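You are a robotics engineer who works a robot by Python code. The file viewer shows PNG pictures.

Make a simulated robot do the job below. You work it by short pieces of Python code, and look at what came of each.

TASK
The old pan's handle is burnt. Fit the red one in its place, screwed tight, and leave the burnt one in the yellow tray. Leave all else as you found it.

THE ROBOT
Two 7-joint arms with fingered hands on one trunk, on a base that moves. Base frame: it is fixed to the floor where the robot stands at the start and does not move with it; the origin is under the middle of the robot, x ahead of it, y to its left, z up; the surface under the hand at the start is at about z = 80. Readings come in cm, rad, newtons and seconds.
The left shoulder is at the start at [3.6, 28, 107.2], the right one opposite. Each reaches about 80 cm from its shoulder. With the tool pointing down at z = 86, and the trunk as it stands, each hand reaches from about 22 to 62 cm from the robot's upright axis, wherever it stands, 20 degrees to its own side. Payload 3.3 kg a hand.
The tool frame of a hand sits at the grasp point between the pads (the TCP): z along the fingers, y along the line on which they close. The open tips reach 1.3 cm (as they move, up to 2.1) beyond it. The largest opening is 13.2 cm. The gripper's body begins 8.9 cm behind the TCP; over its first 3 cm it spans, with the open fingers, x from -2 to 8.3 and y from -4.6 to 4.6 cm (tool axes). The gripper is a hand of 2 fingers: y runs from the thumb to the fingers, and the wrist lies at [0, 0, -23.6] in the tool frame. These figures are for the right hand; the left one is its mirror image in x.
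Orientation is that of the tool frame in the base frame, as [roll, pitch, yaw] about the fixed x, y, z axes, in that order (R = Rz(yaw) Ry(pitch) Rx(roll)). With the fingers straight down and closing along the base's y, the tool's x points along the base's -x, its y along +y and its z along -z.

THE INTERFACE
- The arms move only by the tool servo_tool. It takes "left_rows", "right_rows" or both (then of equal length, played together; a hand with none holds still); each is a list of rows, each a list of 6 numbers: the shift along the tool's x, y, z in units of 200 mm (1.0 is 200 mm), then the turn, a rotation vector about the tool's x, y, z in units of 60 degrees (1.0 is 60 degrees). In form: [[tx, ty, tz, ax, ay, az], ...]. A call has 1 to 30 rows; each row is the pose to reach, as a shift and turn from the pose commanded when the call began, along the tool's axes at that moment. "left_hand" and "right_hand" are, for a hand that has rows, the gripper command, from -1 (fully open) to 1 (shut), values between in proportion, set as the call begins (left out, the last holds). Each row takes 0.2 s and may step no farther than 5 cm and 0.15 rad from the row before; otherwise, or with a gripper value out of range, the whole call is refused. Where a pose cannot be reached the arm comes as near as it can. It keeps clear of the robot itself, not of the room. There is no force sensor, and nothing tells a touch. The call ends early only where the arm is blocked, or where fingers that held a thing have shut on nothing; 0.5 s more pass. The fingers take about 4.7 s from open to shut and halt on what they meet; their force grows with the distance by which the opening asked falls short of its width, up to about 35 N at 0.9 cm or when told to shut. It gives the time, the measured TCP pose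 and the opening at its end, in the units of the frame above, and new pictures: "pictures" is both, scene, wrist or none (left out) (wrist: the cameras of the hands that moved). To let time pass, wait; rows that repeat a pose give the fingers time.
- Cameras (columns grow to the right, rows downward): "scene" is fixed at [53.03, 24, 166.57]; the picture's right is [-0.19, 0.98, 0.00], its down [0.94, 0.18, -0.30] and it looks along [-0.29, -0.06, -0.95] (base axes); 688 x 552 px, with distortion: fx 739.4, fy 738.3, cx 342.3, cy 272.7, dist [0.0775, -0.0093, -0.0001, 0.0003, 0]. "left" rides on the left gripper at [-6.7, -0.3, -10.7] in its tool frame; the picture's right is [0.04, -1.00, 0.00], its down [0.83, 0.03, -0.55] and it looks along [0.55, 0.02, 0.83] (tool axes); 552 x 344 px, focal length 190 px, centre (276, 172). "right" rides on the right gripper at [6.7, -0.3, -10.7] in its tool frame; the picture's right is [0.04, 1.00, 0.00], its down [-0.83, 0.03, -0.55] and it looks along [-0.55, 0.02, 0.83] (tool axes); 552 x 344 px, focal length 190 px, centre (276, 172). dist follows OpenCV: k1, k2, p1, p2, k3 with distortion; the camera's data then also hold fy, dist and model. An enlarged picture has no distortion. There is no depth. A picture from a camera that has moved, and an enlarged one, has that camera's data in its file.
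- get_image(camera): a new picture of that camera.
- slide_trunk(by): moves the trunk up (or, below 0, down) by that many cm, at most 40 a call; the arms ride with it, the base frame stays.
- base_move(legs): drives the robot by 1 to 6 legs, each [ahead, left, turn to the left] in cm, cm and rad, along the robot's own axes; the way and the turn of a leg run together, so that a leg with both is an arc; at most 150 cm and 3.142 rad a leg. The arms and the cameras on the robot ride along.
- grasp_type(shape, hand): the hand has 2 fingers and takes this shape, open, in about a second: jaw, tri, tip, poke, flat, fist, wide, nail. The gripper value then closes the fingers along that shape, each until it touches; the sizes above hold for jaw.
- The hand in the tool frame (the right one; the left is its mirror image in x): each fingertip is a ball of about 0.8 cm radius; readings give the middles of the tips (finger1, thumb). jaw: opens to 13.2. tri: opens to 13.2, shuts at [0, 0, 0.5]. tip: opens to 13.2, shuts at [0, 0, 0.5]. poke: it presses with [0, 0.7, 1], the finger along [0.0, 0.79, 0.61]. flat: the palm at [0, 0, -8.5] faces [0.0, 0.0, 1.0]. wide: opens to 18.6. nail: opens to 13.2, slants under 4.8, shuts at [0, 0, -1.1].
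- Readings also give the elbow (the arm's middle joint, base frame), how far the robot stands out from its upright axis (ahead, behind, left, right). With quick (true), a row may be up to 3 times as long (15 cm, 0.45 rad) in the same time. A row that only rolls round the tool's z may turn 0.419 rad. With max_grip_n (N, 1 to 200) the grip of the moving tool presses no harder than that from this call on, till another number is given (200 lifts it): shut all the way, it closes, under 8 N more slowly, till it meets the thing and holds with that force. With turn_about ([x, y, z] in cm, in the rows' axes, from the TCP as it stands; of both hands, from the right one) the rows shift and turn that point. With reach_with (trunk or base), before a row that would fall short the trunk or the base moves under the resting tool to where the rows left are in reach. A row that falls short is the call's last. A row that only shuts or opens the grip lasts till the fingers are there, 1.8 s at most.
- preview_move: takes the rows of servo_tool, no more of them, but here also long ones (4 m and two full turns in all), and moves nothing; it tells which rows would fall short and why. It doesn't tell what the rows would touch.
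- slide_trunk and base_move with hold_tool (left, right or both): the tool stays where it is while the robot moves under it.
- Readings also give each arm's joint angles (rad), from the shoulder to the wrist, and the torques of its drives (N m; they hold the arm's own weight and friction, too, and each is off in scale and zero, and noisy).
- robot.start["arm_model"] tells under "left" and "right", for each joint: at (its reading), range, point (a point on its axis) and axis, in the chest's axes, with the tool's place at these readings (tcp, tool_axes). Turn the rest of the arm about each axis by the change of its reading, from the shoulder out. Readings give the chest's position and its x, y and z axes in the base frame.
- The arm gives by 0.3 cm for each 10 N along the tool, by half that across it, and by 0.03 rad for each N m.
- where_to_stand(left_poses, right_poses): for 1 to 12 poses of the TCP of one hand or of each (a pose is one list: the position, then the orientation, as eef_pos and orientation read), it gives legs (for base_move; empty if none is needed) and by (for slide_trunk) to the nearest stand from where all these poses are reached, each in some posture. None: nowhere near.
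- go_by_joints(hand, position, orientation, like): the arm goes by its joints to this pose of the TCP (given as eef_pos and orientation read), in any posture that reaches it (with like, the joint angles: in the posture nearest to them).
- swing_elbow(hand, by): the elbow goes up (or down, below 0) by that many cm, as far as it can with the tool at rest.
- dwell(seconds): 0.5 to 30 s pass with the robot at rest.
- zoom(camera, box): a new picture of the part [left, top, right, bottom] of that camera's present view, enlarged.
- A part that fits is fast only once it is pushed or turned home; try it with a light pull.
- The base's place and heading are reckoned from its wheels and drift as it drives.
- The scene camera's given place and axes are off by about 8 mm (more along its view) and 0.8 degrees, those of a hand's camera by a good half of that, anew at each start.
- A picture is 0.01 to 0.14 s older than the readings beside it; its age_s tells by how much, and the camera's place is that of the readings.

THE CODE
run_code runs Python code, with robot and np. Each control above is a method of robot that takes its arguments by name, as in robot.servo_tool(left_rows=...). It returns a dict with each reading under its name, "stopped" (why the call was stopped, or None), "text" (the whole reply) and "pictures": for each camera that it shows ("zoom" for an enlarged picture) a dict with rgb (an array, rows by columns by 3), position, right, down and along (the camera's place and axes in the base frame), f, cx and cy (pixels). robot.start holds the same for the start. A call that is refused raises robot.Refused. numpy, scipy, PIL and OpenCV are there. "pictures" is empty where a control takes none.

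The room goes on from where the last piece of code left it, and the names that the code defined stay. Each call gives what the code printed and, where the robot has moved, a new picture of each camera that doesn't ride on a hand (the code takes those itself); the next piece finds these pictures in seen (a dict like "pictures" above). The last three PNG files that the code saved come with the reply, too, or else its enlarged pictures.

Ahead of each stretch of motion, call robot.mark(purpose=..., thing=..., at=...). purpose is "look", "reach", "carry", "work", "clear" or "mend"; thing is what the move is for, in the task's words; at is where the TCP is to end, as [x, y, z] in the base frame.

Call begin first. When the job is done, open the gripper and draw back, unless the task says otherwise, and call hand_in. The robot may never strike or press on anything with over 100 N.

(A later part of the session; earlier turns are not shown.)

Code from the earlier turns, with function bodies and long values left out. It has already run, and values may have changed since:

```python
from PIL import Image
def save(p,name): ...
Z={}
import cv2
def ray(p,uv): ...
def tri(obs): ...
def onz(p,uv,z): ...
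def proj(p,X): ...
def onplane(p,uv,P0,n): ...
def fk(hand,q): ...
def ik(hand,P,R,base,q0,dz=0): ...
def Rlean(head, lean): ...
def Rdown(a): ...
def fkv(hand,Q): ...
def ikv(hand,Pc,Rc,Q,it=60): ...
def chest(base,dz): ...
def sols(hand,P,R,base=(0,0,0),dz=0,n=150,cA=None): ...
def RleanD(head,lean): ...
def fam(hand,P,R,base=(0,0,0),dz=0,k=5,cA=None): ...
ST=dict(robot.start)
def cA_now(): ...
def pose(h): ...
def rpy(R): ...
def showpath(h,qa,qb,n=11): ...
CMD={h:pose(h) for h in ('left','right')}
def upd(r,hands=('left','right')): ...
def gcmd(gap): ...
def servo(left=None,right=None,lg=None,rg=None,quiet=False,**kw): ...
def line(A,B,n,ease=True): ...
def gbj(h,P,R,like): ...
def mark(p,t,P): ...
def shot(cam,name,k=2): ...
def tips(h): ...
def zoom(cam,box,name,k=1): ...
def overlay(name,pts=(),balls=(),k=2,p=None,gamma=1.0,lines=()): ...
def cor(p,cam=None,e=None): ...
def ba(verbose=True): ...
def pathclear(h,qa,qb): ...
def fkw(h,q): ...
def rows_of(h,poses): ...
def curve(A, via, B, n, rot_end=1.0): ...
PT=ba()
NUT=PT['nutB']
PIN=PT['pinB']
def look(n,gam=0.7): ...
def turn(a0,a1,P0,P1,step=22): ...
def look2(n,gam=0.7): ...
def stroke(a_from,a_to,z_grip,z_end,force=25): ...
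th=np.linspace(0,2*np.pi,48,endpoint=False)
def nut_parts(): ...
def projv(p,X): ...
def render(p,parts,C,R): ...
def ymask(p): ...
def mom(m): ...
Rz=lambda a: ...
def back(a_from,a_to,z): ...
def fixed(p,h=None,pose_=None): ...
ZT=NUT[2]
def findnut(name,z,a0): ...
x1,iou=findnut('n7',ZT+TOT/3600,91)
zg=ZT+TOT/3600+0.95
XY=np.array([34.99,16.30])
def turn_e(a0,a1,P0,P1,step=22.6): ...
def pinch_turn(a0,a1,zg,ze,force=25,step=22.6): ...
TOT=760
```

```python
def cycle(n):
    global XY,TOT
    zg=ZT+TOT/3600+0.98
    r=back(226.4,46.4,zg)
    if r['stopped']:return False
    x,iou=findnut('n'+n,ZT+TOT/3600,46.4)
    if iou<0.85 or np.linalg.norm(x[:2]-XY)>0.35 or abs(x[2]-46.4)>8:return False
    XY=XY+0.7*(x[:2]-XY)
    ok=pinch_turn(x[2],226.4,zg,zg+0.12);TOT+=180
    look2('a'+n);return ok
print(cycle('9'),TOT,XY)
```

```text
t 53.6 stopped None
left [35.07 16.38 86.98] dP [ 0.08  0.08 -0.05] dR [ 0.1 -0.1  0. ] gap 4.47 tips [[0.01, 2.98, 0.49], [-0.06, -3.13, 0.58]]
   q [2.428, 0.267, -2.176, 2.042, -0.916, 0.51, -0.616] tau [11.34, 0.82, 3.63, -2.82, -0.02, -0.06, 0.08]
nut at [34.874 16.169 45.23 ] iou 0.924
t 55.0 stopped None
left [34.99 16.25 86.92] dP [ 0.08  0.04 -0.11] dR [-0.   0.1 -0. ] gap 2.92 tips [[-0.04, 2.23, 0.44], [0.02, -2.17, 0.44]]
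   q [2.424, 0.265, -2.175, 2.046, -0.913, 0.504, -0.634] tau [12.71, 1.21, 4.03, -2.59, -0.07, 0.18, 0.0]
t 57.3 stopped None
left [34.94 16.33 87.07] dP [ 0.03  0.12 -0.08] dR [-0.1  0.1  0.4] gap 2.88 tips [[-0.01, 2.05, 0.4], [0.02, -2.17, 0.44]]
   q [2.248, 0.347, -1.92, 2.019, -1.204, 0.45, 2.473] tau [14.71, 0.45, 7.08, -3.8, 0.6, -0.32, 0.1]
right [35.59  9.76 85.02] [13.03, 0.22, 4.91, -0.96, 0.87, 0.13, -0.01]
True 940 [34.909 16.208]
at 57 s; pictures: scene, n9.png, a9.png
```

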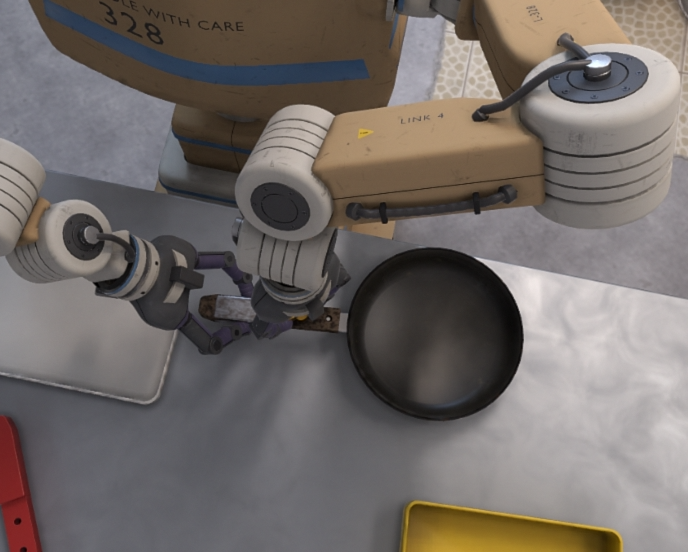

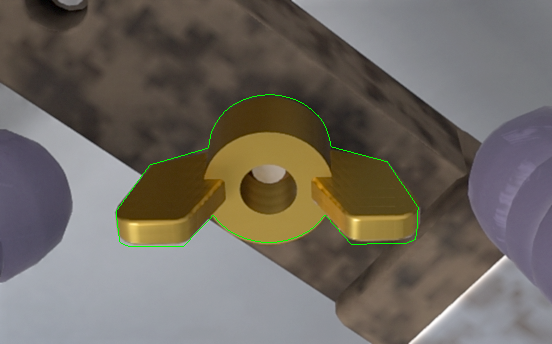

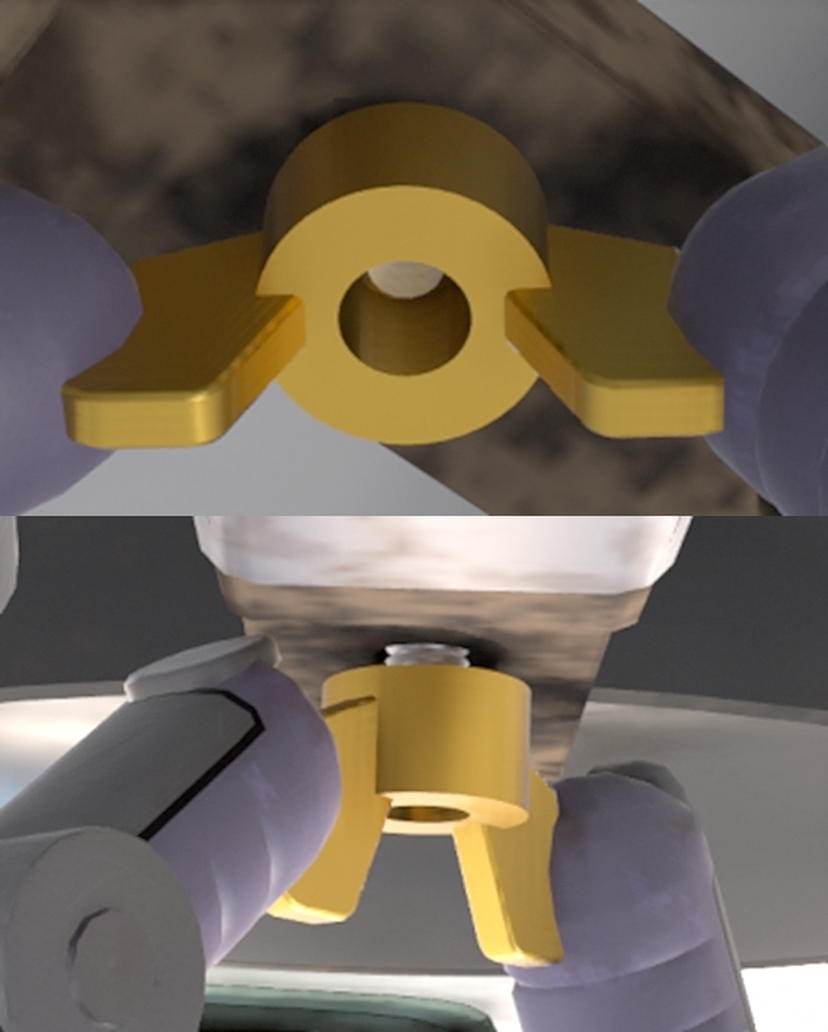

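```python
def cycle(n):
    global XY,TOT
    zg=ZT+TOT/3600+0.98
    r=back(226.4,46.4,zg)
    if r['stopped']:return False
    x,iou=findnut('n'+n,ZT+TOT/3600,46.4)
    if iou<0.85 or np.linalg.norm(x[:2]-XY)>0.35 or abs(x[2]-46.4)>8:return False
    XY=XY+0.7*(x[:2]-XY)
    ok=pinch_turn(x[2],226.4,zg,zg+0.07);TOT+=180
    look2('a'+n);return ok
print(cycle('10'),TOT,XY)
```

```text
t 60.1 stopped None
left [34.92 16.28 87.05] dP [ 0.01  0.07 -0.03] dR [ 0.1 -0.1 -0.2] gap 4.46 tips [[-0.05, 3.04, 0.61], [0.04, -3.12, 0.58]]
   q [2.423, 0.264, -2.171, 2.046, -0.918, 0.504, -0.613] tau [12.01, 1.06, 3.73, -2.52, -0.04, -0.09, 0.08]
nut at [34.832 16.197 45.553] iou 0.931
t 61.4 stopped None
left [34.82 16.09 86.94] dP [-0.03 -0.11 -0.14] dR [ 0.1 -0.1  0.1] gap 2.95 tips [[0.03, 2.25, 0.4], [0.0, -2.04, 0.33]]
   q [2.421, 0.264, -2.171, 2.047, -0.916, 0.501, -0.625] tau [12.4, 1.31, 4.26, -2.66, -0.15, 0.23, 0.08]
t 63.7 stopped None
left [34.84 16.26 86.96] dP [-0.01  0.06 -0.19] dR [-0.1  0.2  0.2] gap 2.85 tips [[0.01, 2.14, 0.37], [0.0, -2.04, 0.33]]
   q [2.241, 0.347, -1.916, 2.021, -1.208, 0.445, 2.473] tau [13.9, 0.88, 6.46, -3.73, 0.7, -0.25, 0.09]
right [35.57  9.86 84.99] [14.11, 0.59, 5.95, -1.57, 1.35, 0.14, 0.03]
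True 1120 [34.855 16.2  ]
at 64 s; pictures: scene, n10.png, a10.png
```

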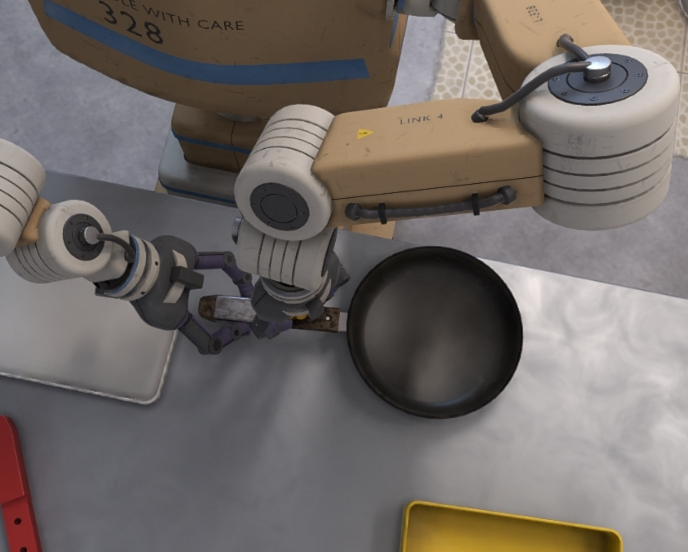

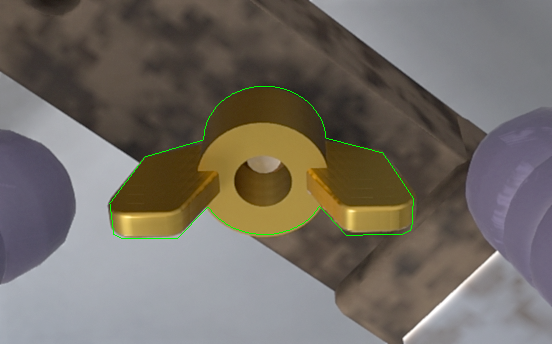

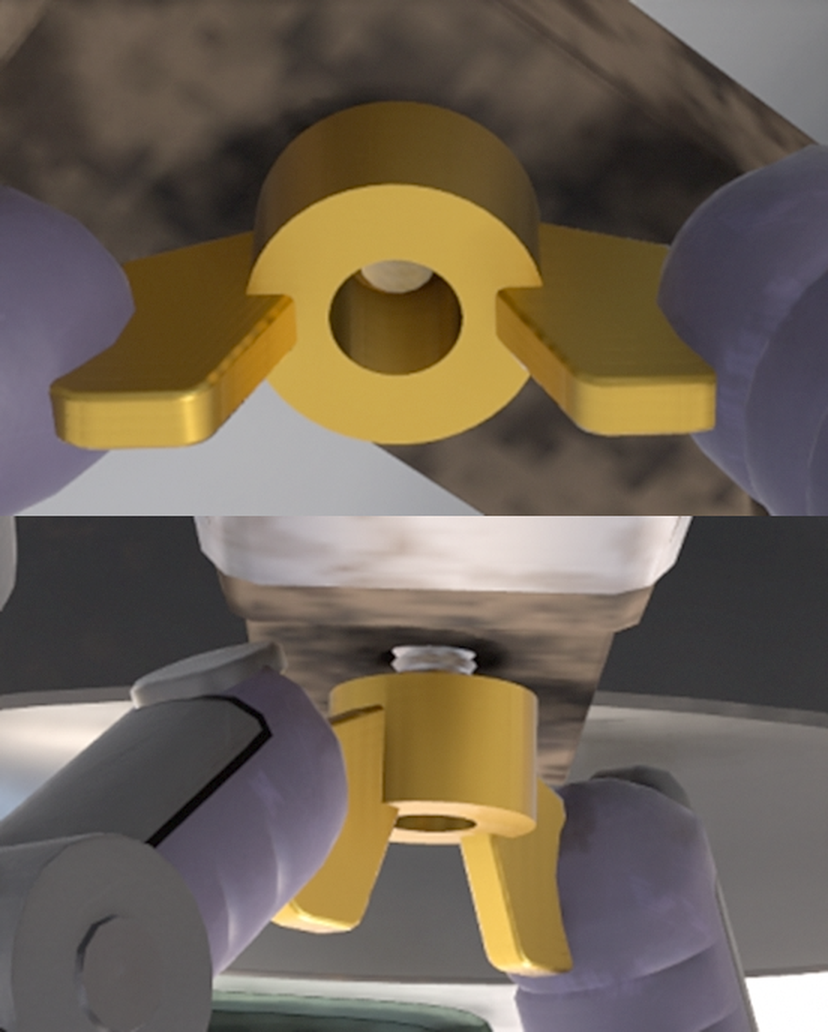

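```python
print(cycle('11'),TOT,XY)
```

```text
t 66.5 stopped None
left [34.82 16.14 87.11] dP [-0.03 -0.06 -0.02] dR [-0.   0.3 -0.1] gap 4.5 tips [[0.03, 2.94, 0.58], [-0.01, -3.13, 0.51]]
   q [2.421, 0.267, -2.168, 2.042, -0.92, 0.511, -0.614] tau [12.05, 1.25, 3.73, -2.79, -0.06, -0.07, 0.06]
nut at [34.857 16.229 45.92 ] iou 0.935
t 68.3 stopped None
left [34.9  16.26 87.07] dP [ 0.04  0.04 -0.06] dR [-0.1  0.4 -0.1] gap 2.93 tips [[-0.01, 2.1, 0.33], [0.06, -2.1, 0.38]]
   q [2.421, 0.271, -2.168, 2.044, -0.922, 0.511, -0.623] tau [13.56, 1.7, 4.44, -3.37, -0.22, 0.04, 0.03]
t 70.6 stopped None
left [34.92 16.26 86.94] dP [ 0.06  0.04 -0.26] dR [-0.1  0.1  0.2] gap 2.86 tips [[-0.01, 2.1, 0.33], [0.06, -2.1, 0.38]]
   q [2.251, 0.347, -1.918, 2.023, -1.203, 0.452, 2.473] tau [15.26, 0.89, 6.74, -3.7, 0.6, -0.12, 0.08]
right [35.6   9.91 84.99] [13.84, 0.61, 5.35, -0.82, 0.83, 0.04, 0.09]
True 1300 [34.856 16.22 ]
at 71 s; pictures: scene, n11.png, a11.png
```

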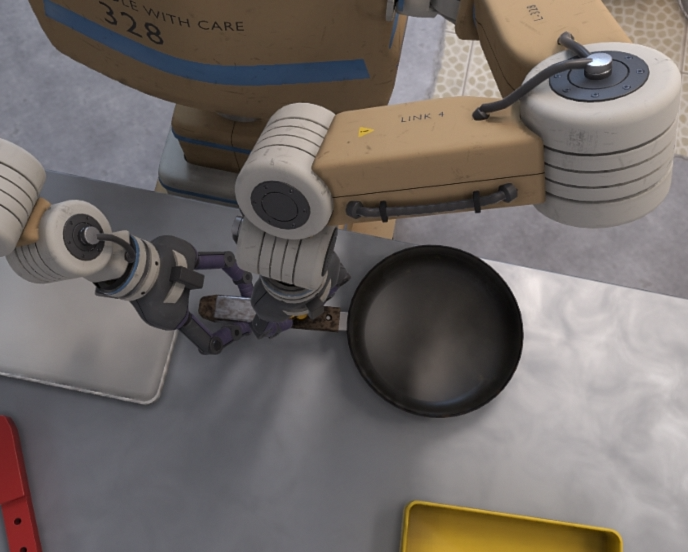

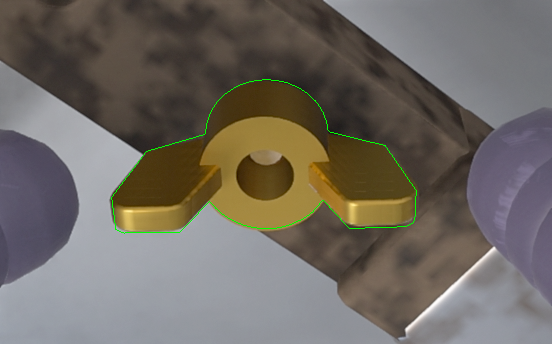

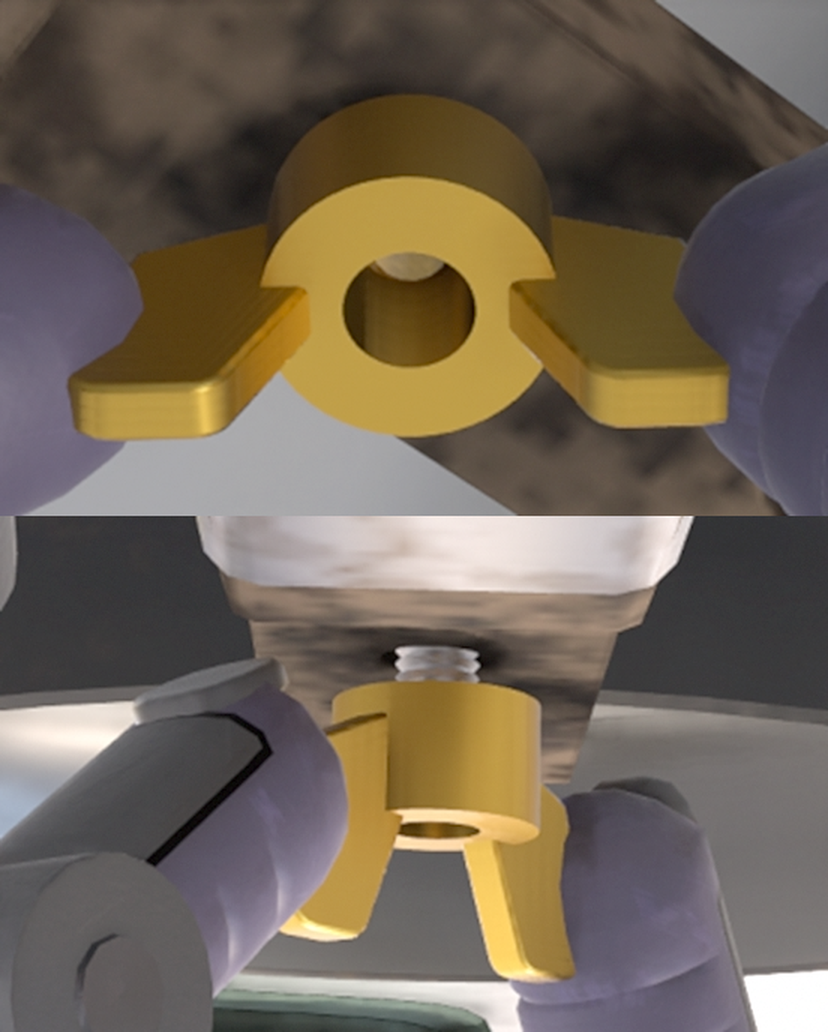

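```python
print(cycle('12'),TOT,XY)
```

```text
t 74.2 stopped None
left [34.95 16.33 87.01] dP [ 0.09  0.11 -0.17] dR [0.1 0.1 0.1] gap 4.48 tips [[0.02, 3.06, 0.49], [-0.05, -3.09, 0.5]]
   q [2.421, 0.271, -2.166, 2.047, -0.925, 0.506, -0.614] tau [11.52, 1.01, 3.9, -2.46, 0.0, -0.06, 0.07]
nut at [34.849 16.102 45.875] iou 0.932
t 76.1 stopped None
left [34.84 16.21 87.07] dP [-0.01  0.07 -0.11] dR [-0.   0.2 -0. ] gap 2.86 tips [[0.06, 2.21, 0.37], [0.03, -2.04, 0.48]]
   q [2.419, 0.267, -2.164, 2.04, -0.925, 0.511, -0.625] tau [13.52, 0.72, 5.11, -3.73, 0.2, -0.07, 0.03]
time: 78.4
left_eef_pos: [34.93, 16.16, 87.41]
left_orientation: [3.14, 0.0, 0.805]
left_finger_gap: 1.33
left_shape: jaw
left_fingertips: [[0.02, 0.85, 0.36], [-0.01, -1.25, 0.28]]
left_joint angles: [2.241, 0.346, -1.894, 2.014, -1.229, 0.452, 2.463]
left_joint torques: [11.8, 0.71, 4.34, -2.56, -0.07, 0.12, 0.09]
left_elbow: [27.61, 35.23, 122.38]
right_eef_pos: [35.44, 9.83, 84.78]
right_orientation: [3.141, 0.613, -1.466]
right_finger_gap: 2.6
right_shape: jaw
right_fingertips: [[0.05, 1.8, 0.36], [0.06, -2.0, 0.32]]
right_joint angles: [1.855, 0.075, -1.74, 1.658, -0.773, 0.211, 0.035]
right_joint torques: [15.2, 1.2, 6.1, -1.3, 1.31, -0.09, 0.02]
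right_elbow: [32.3, -27.42, 112.83]
left joints allow a turn about the tool's z of: [5.585, -0.524]
trunk travel left (down, up): [-35.4, 40.7]
robot x, y, heading: [0.22, 0.08, 0.001]
stands out: [42.1, 28.0, 41.6, 34.0]
chest position: [2.02, 0.05, 107.25]
chest axes: [[0.9969, -0.0001, -0.0784], [0.0, 1.0, -0.0005], [0.0784, 0.0005, 0.9969]]
stopped in row 9 (left hand): the held thing left the tool; the commanded pose is now the measured one
t 78.4 stopped stopped in row 9 (left hand): the held thing left the tool; the commanded pose is now the measured one
left [34.93 16.16 87.41] dP [0.08 0.02 0.16] dR [-0.1 -0.1 -0.3] gap 1.33 tips [[0.02, 0.85, 0.36], [-0.01, -1.25, 0.28]]
   q [2.241, 0.346, -1.894, 2.014, -1.229, 0.452, 2.463] tau [11.8, 0.71, 4.34, -2.56, -0.07, 0.12, 0.09]
right [35.44  9.83 84.78] [15.2, 1.2, 6.1, -1.3, 1.31, -0.09, 0.02]
False 1480 [34.851 16.137]
at 78 s; pictures: scene, n12.png, a12.png
```

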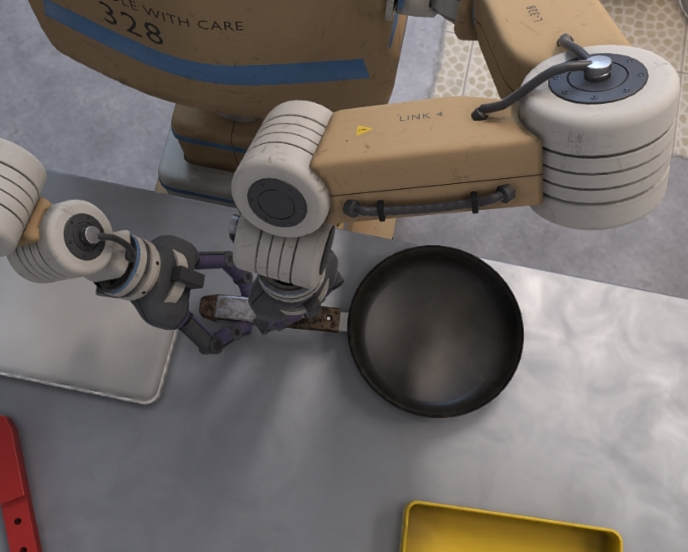

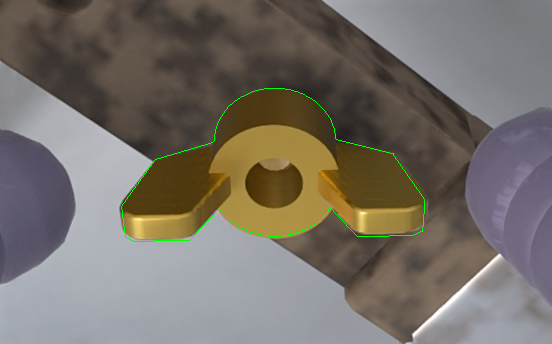

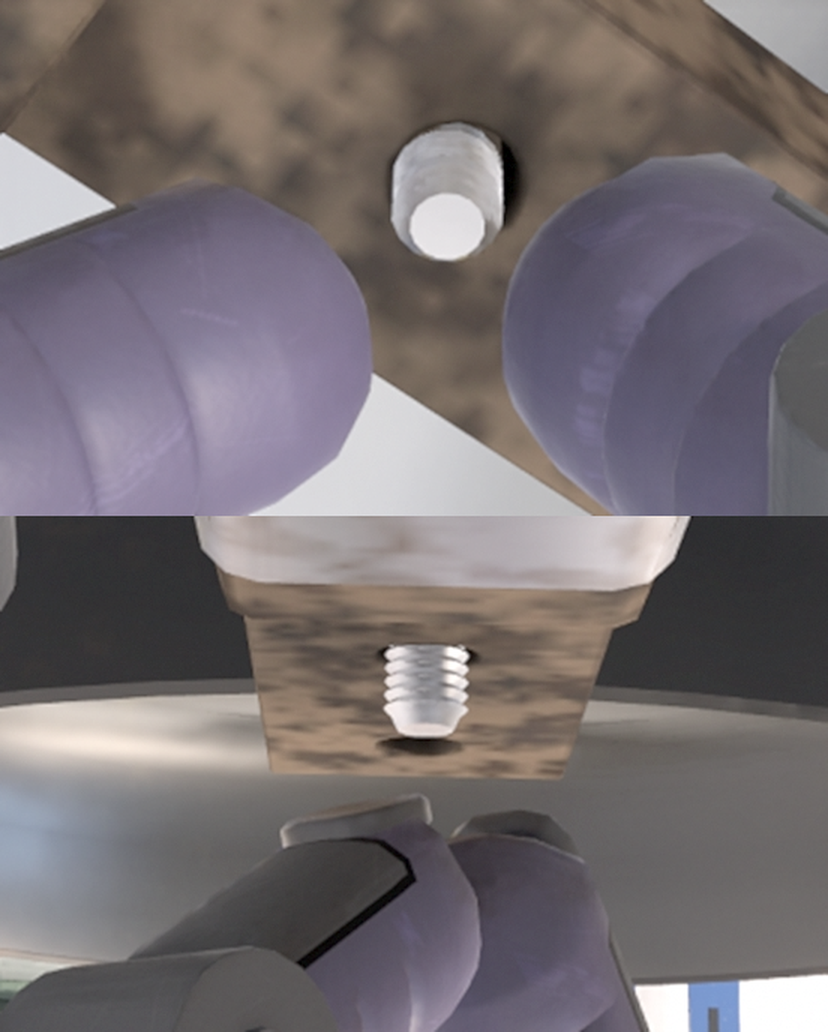

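```python
CMD['left']=pose('left')
shot('left','l13');shot('right','r13');shot('scene','s13')
```

```text
at 80 s; pictures: l13.png, r13.png, s13.png
```

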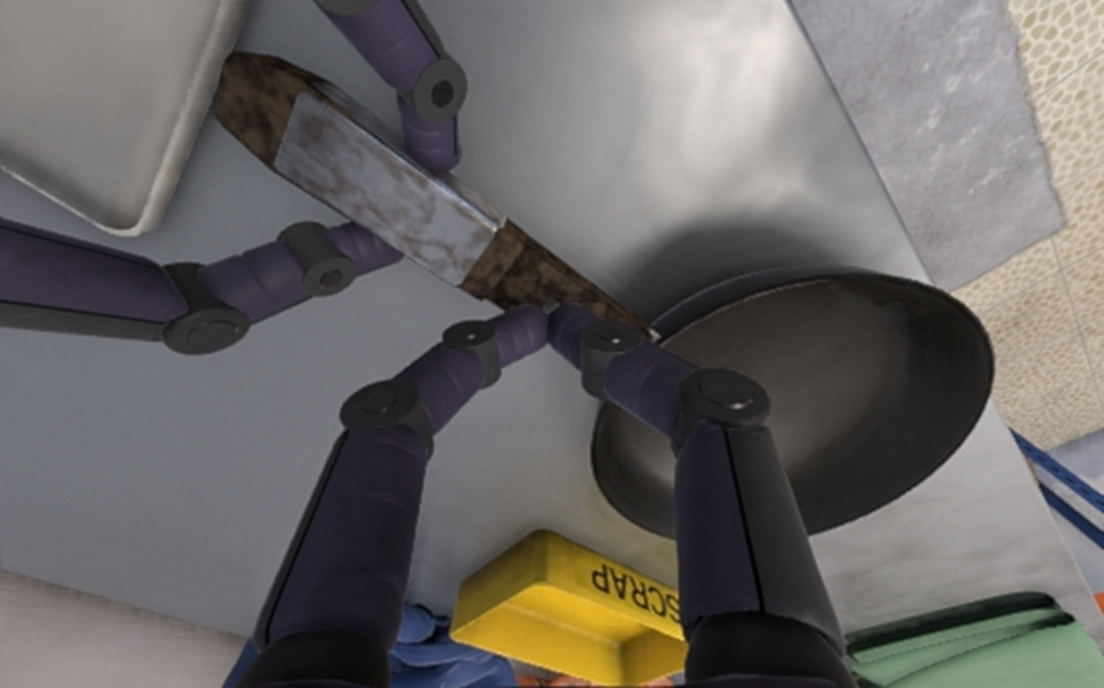

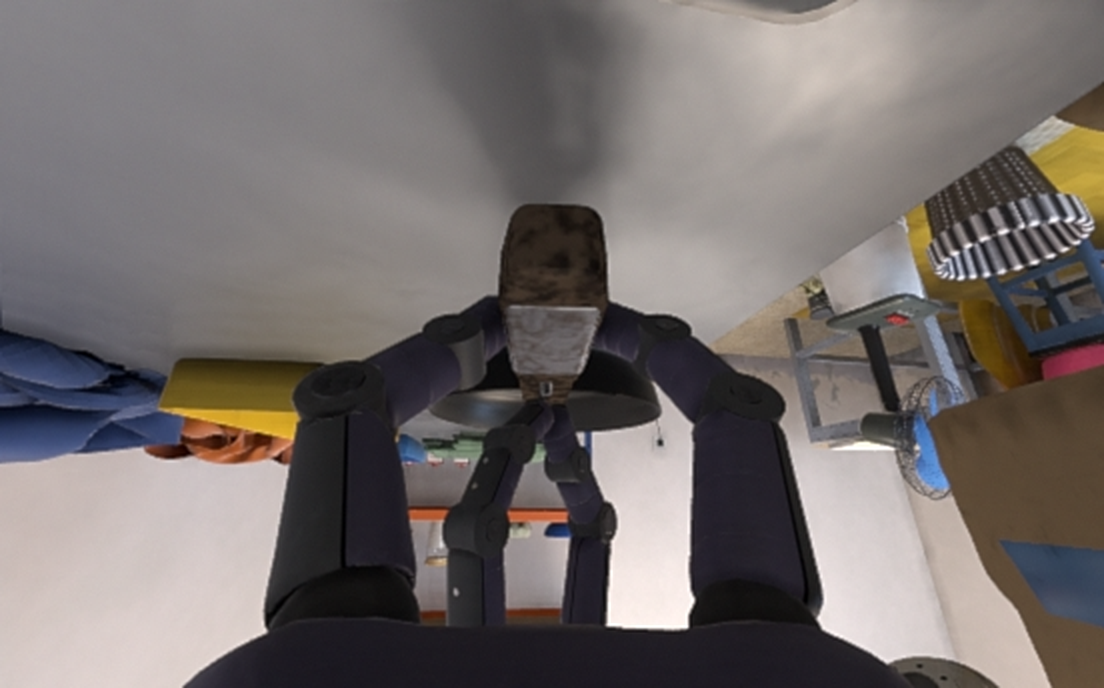

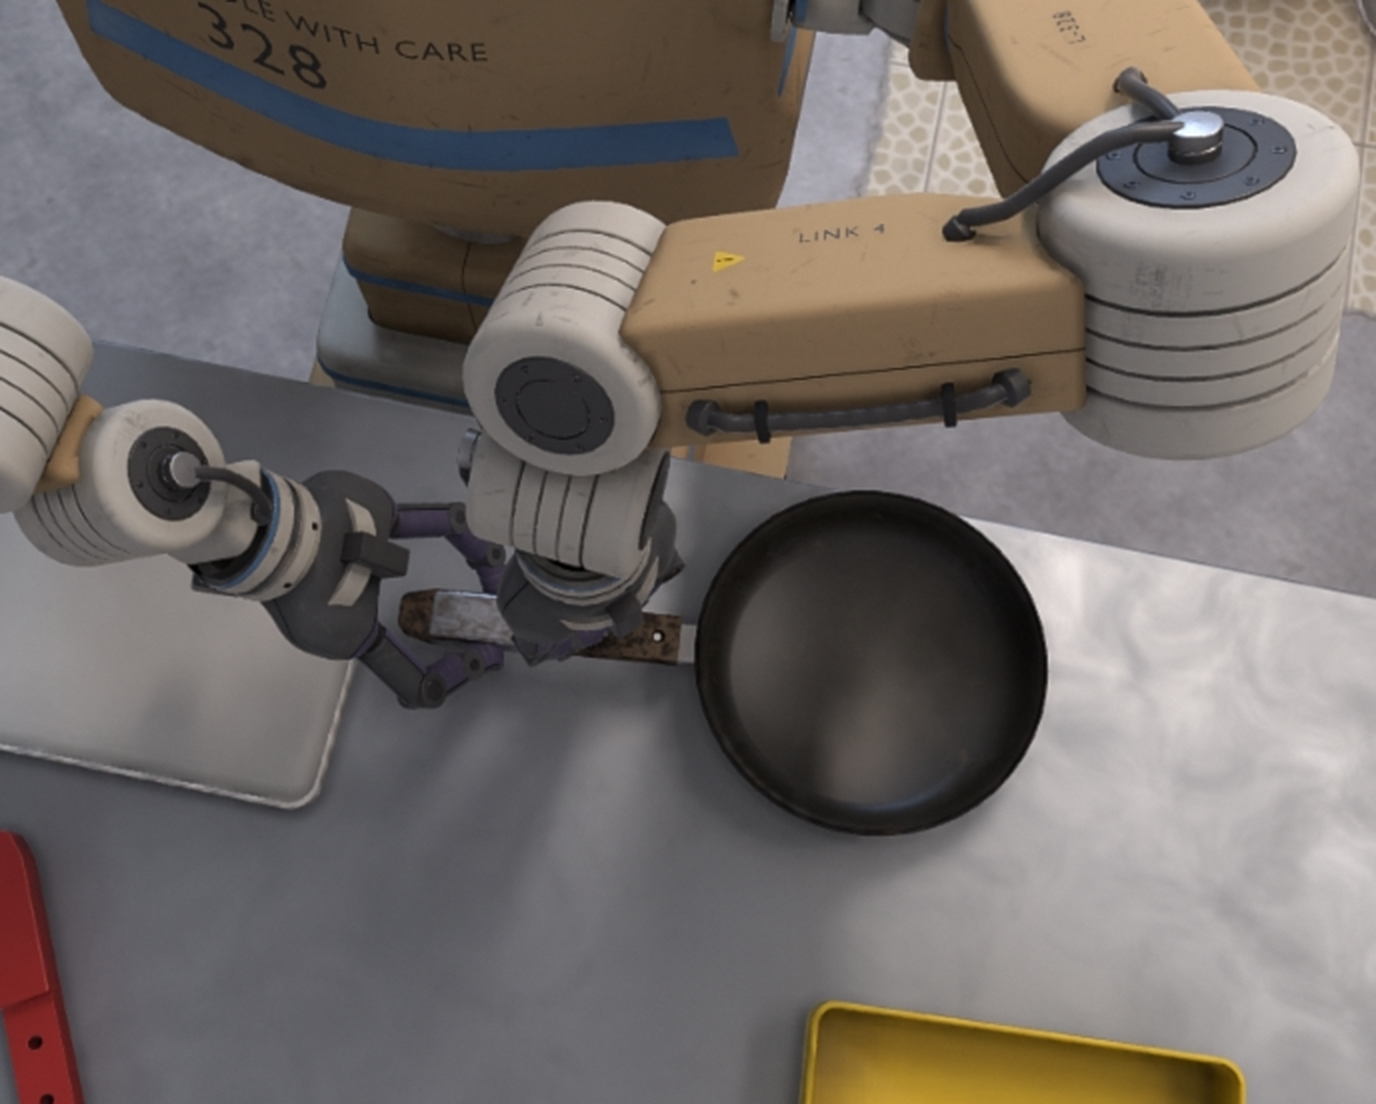

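```python
def mosaic(cam,n=4):
    full=robot.get_image(camera=cam)['pictures'][cam];H,W=full['rgb'].shape[:2]
    out=np.zeros((H*n,W*n,3),np.uint8)
    for i in range(n):
        for j in range(n):
            p=robot.zoom(camera=cam,box=[max(0,j*W//n-2),max(0,i*H//n-2),min(W,(j+1)*W//n+2),min(H,(i+1)*H//n+2)])['pictures']['zoom']
            s=full['f']*n/p['f'];M=np.array([[s,0,full['cx']*n-s*p['cx']],[0,s,full['cy']*n-s*p['cy']]])
            wv=cv2.warpAffine(p['rgb'],M,(W*n,H*n));mk=cv2.warpAffine(np.full(p['rgb'].shape[:2],255,np.uint8),M,(W*n,H*n))>254;out[mk]=wv[mk]
    q={k:v for k,v in full.items() if k not in('dist','fy','model')};q.update(rgb=out,f=full['f']*n,cx=full['cx']*n,cy=full['cy']*n,cam=cam);return q
for c in ('left','right','scene'):
    Z['m_'+c]=mosaic(c,3);Image.fromarray((255*(Z['m_'+c]['rgb']/255.)**.8).astype('uint8')).save('m_'+c+'.png')
```

```text
at 80 s; pictures: m_left.png, m_right.png
```

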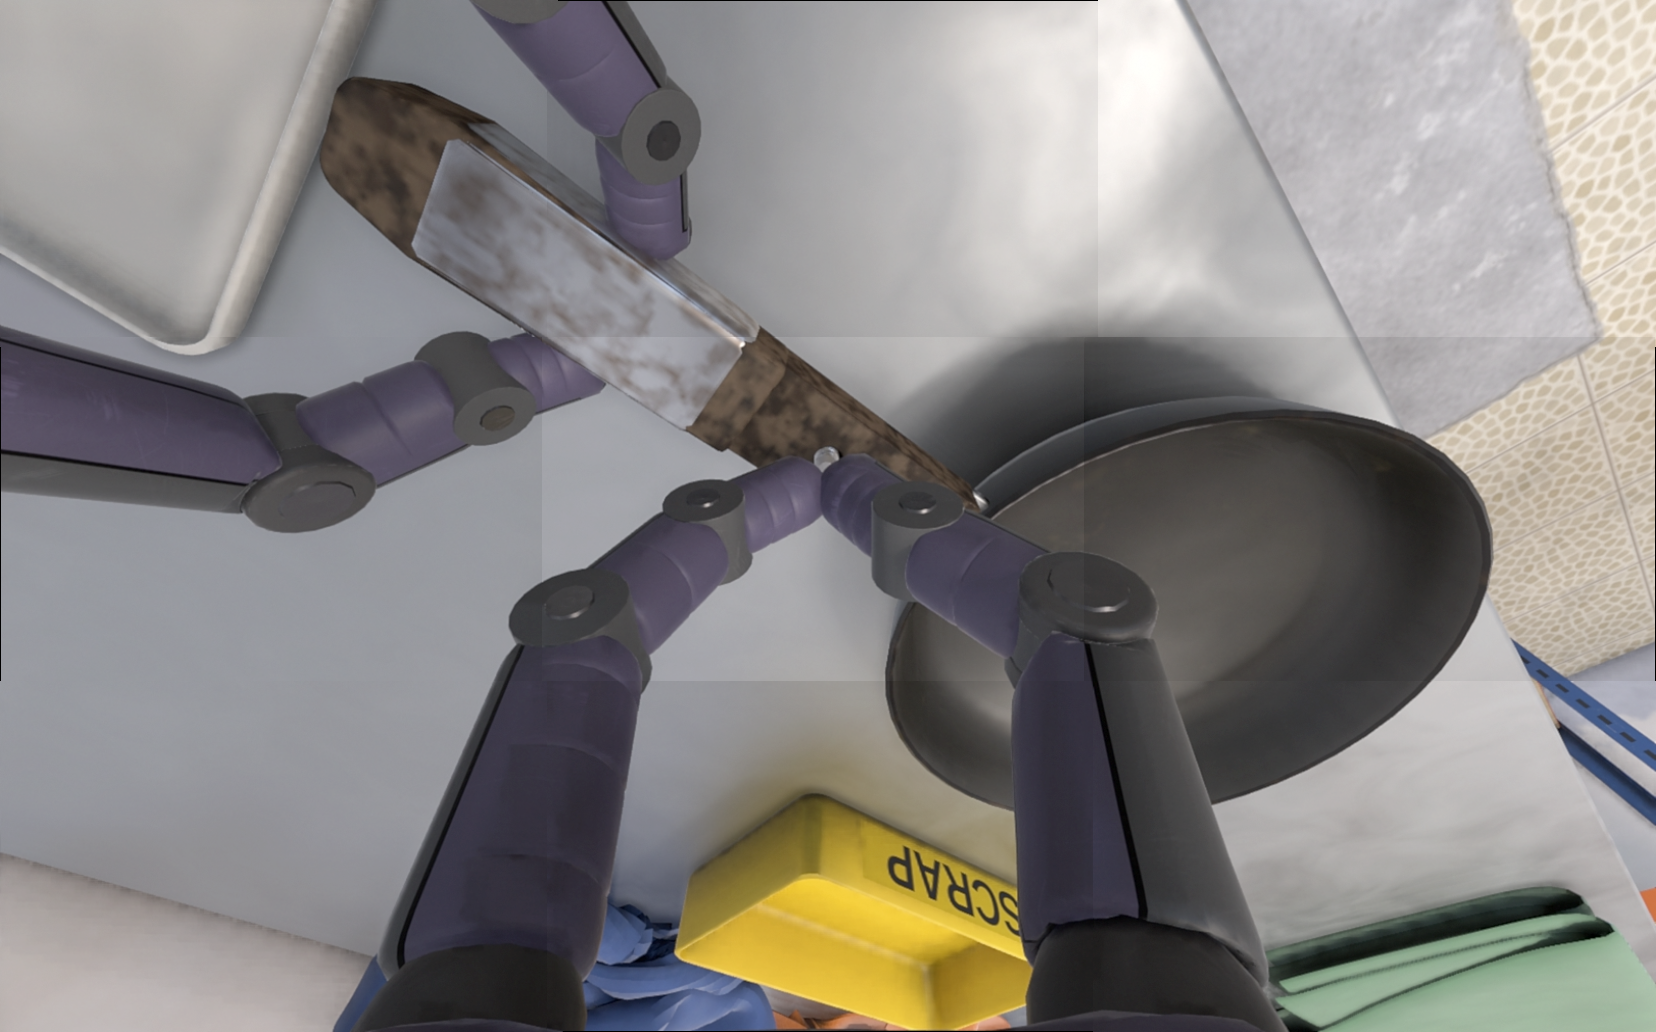

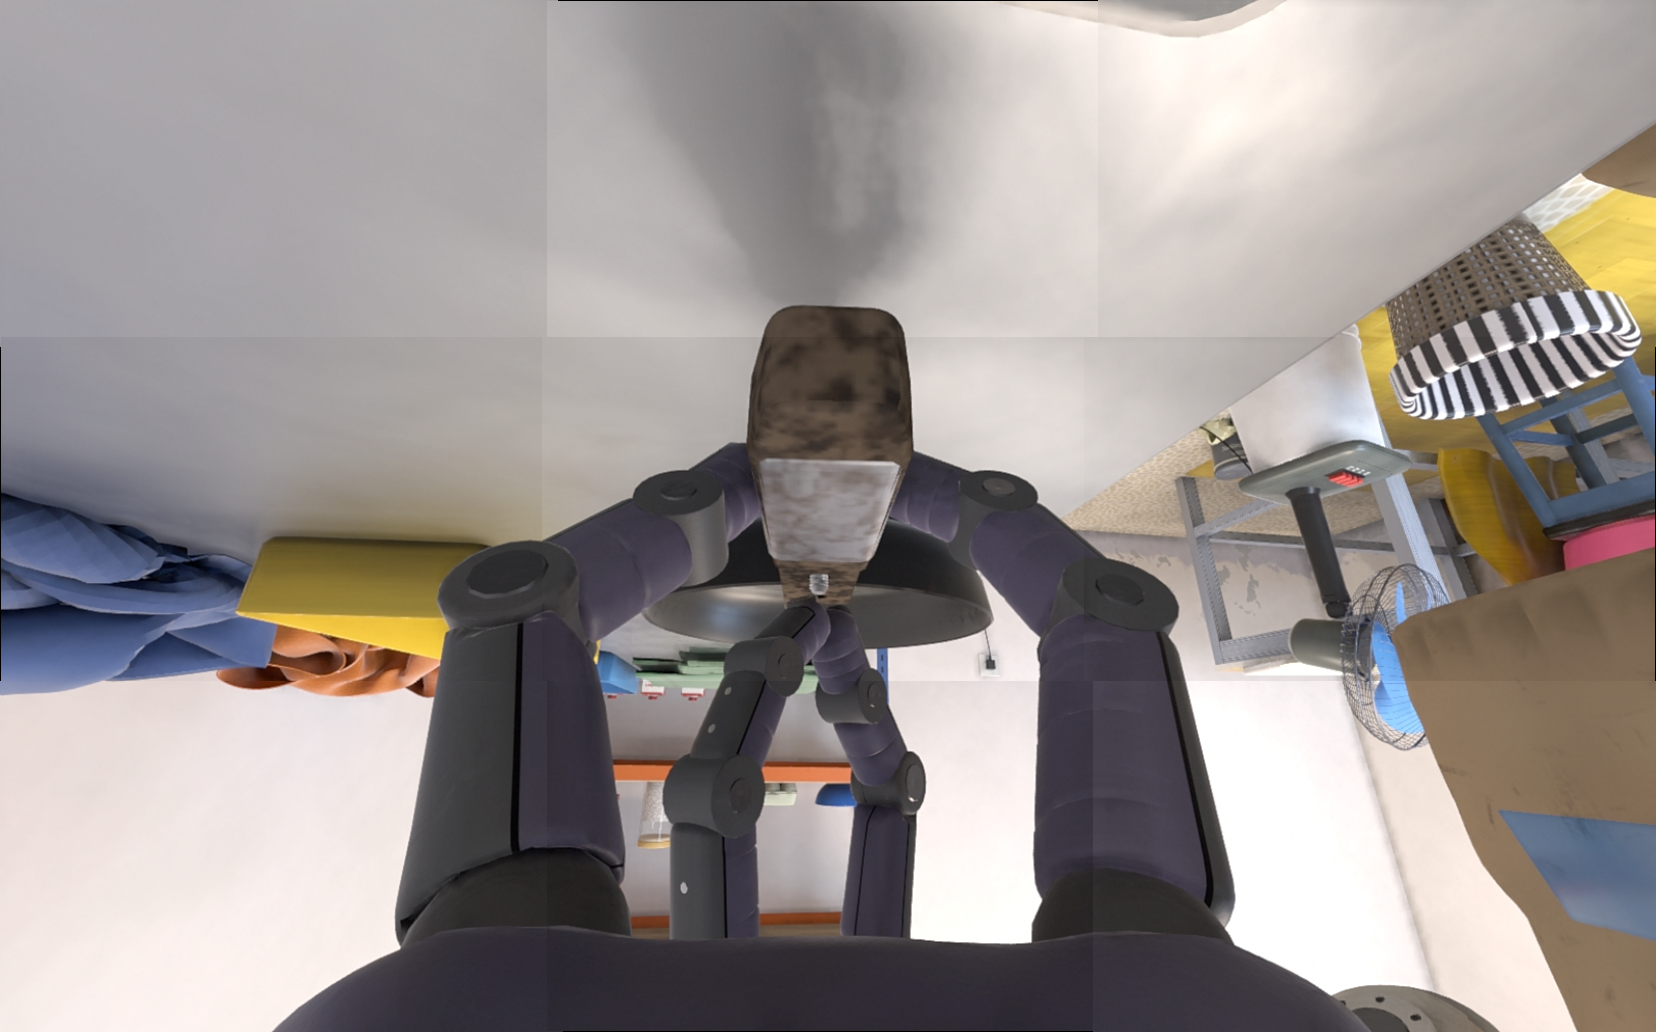

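View /workdir/runs/start0/m_scene.png

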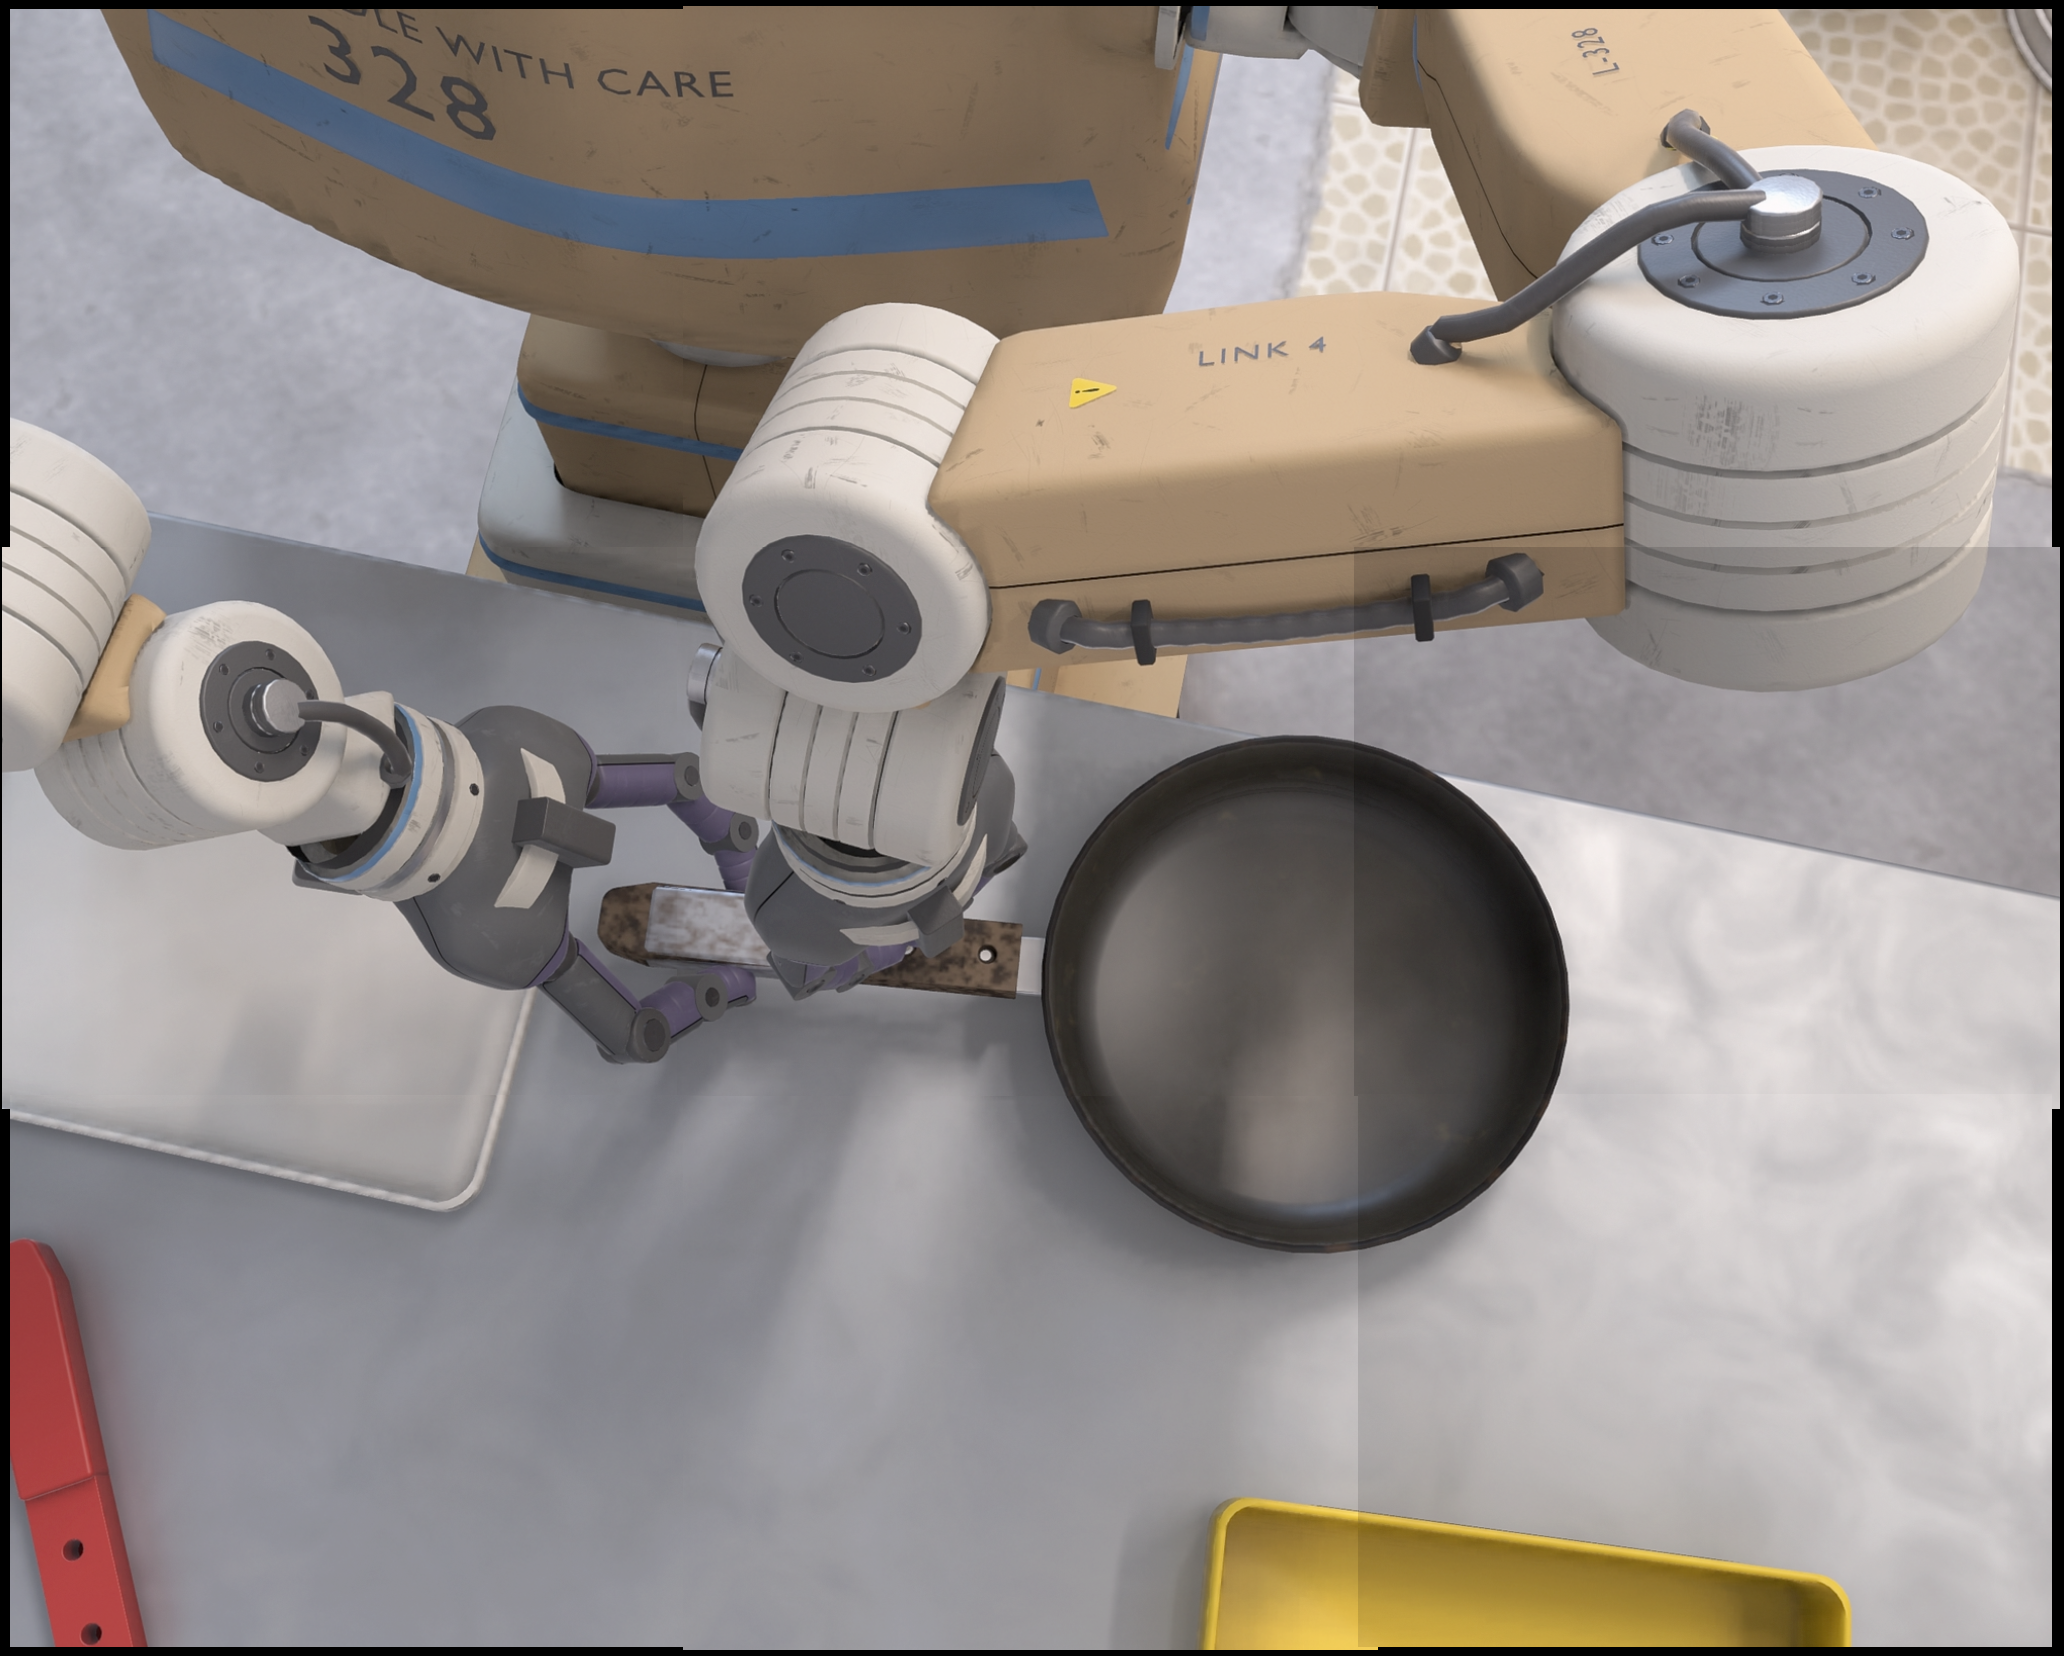

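```python
PL=np.array([37,32,101.])
mark('mend','wing nut',PL)
ps=curve(CMD['left'],[[35,18,95]],(PL,Rdown(176)),12)
print(robot.preview_move(left_rows=rows_of('left',ps))['text'])
r=servo(left=ps,lg=5)
def survey(c,name,n=3):
    Z[name]=mosaic(c,n);Image.fromarray((255*(Z[name]['rgb']/255.)**.8).astype('uint8')).save(name+'.png')
survey('left','m2_left')
```

```text
every row is in reach
left fingertips at the last pose, as now bent (base frame): [[37.0, 31.5, 100.4], [37.0, 32.8, 100.5]]
t 84.0 stopped None
left [ 36.79  31.9  100.74] dP [-0.21 -0.1  -0.26] dR [ 0.1  0.2 -0. ] gap 5.05 tips [[-0.05, 3.3, 0.48], [-0.01, -3.42, 0.49]]
   q [2.772, 0.541, -2.361, 1.778, -1.358, 0.862, 0.874] tau [9.62, -3.0, 3.55, -3.49, 0.0, 0.01, 0.05]
at 84 s; pictures: scene, m2_left.png
```

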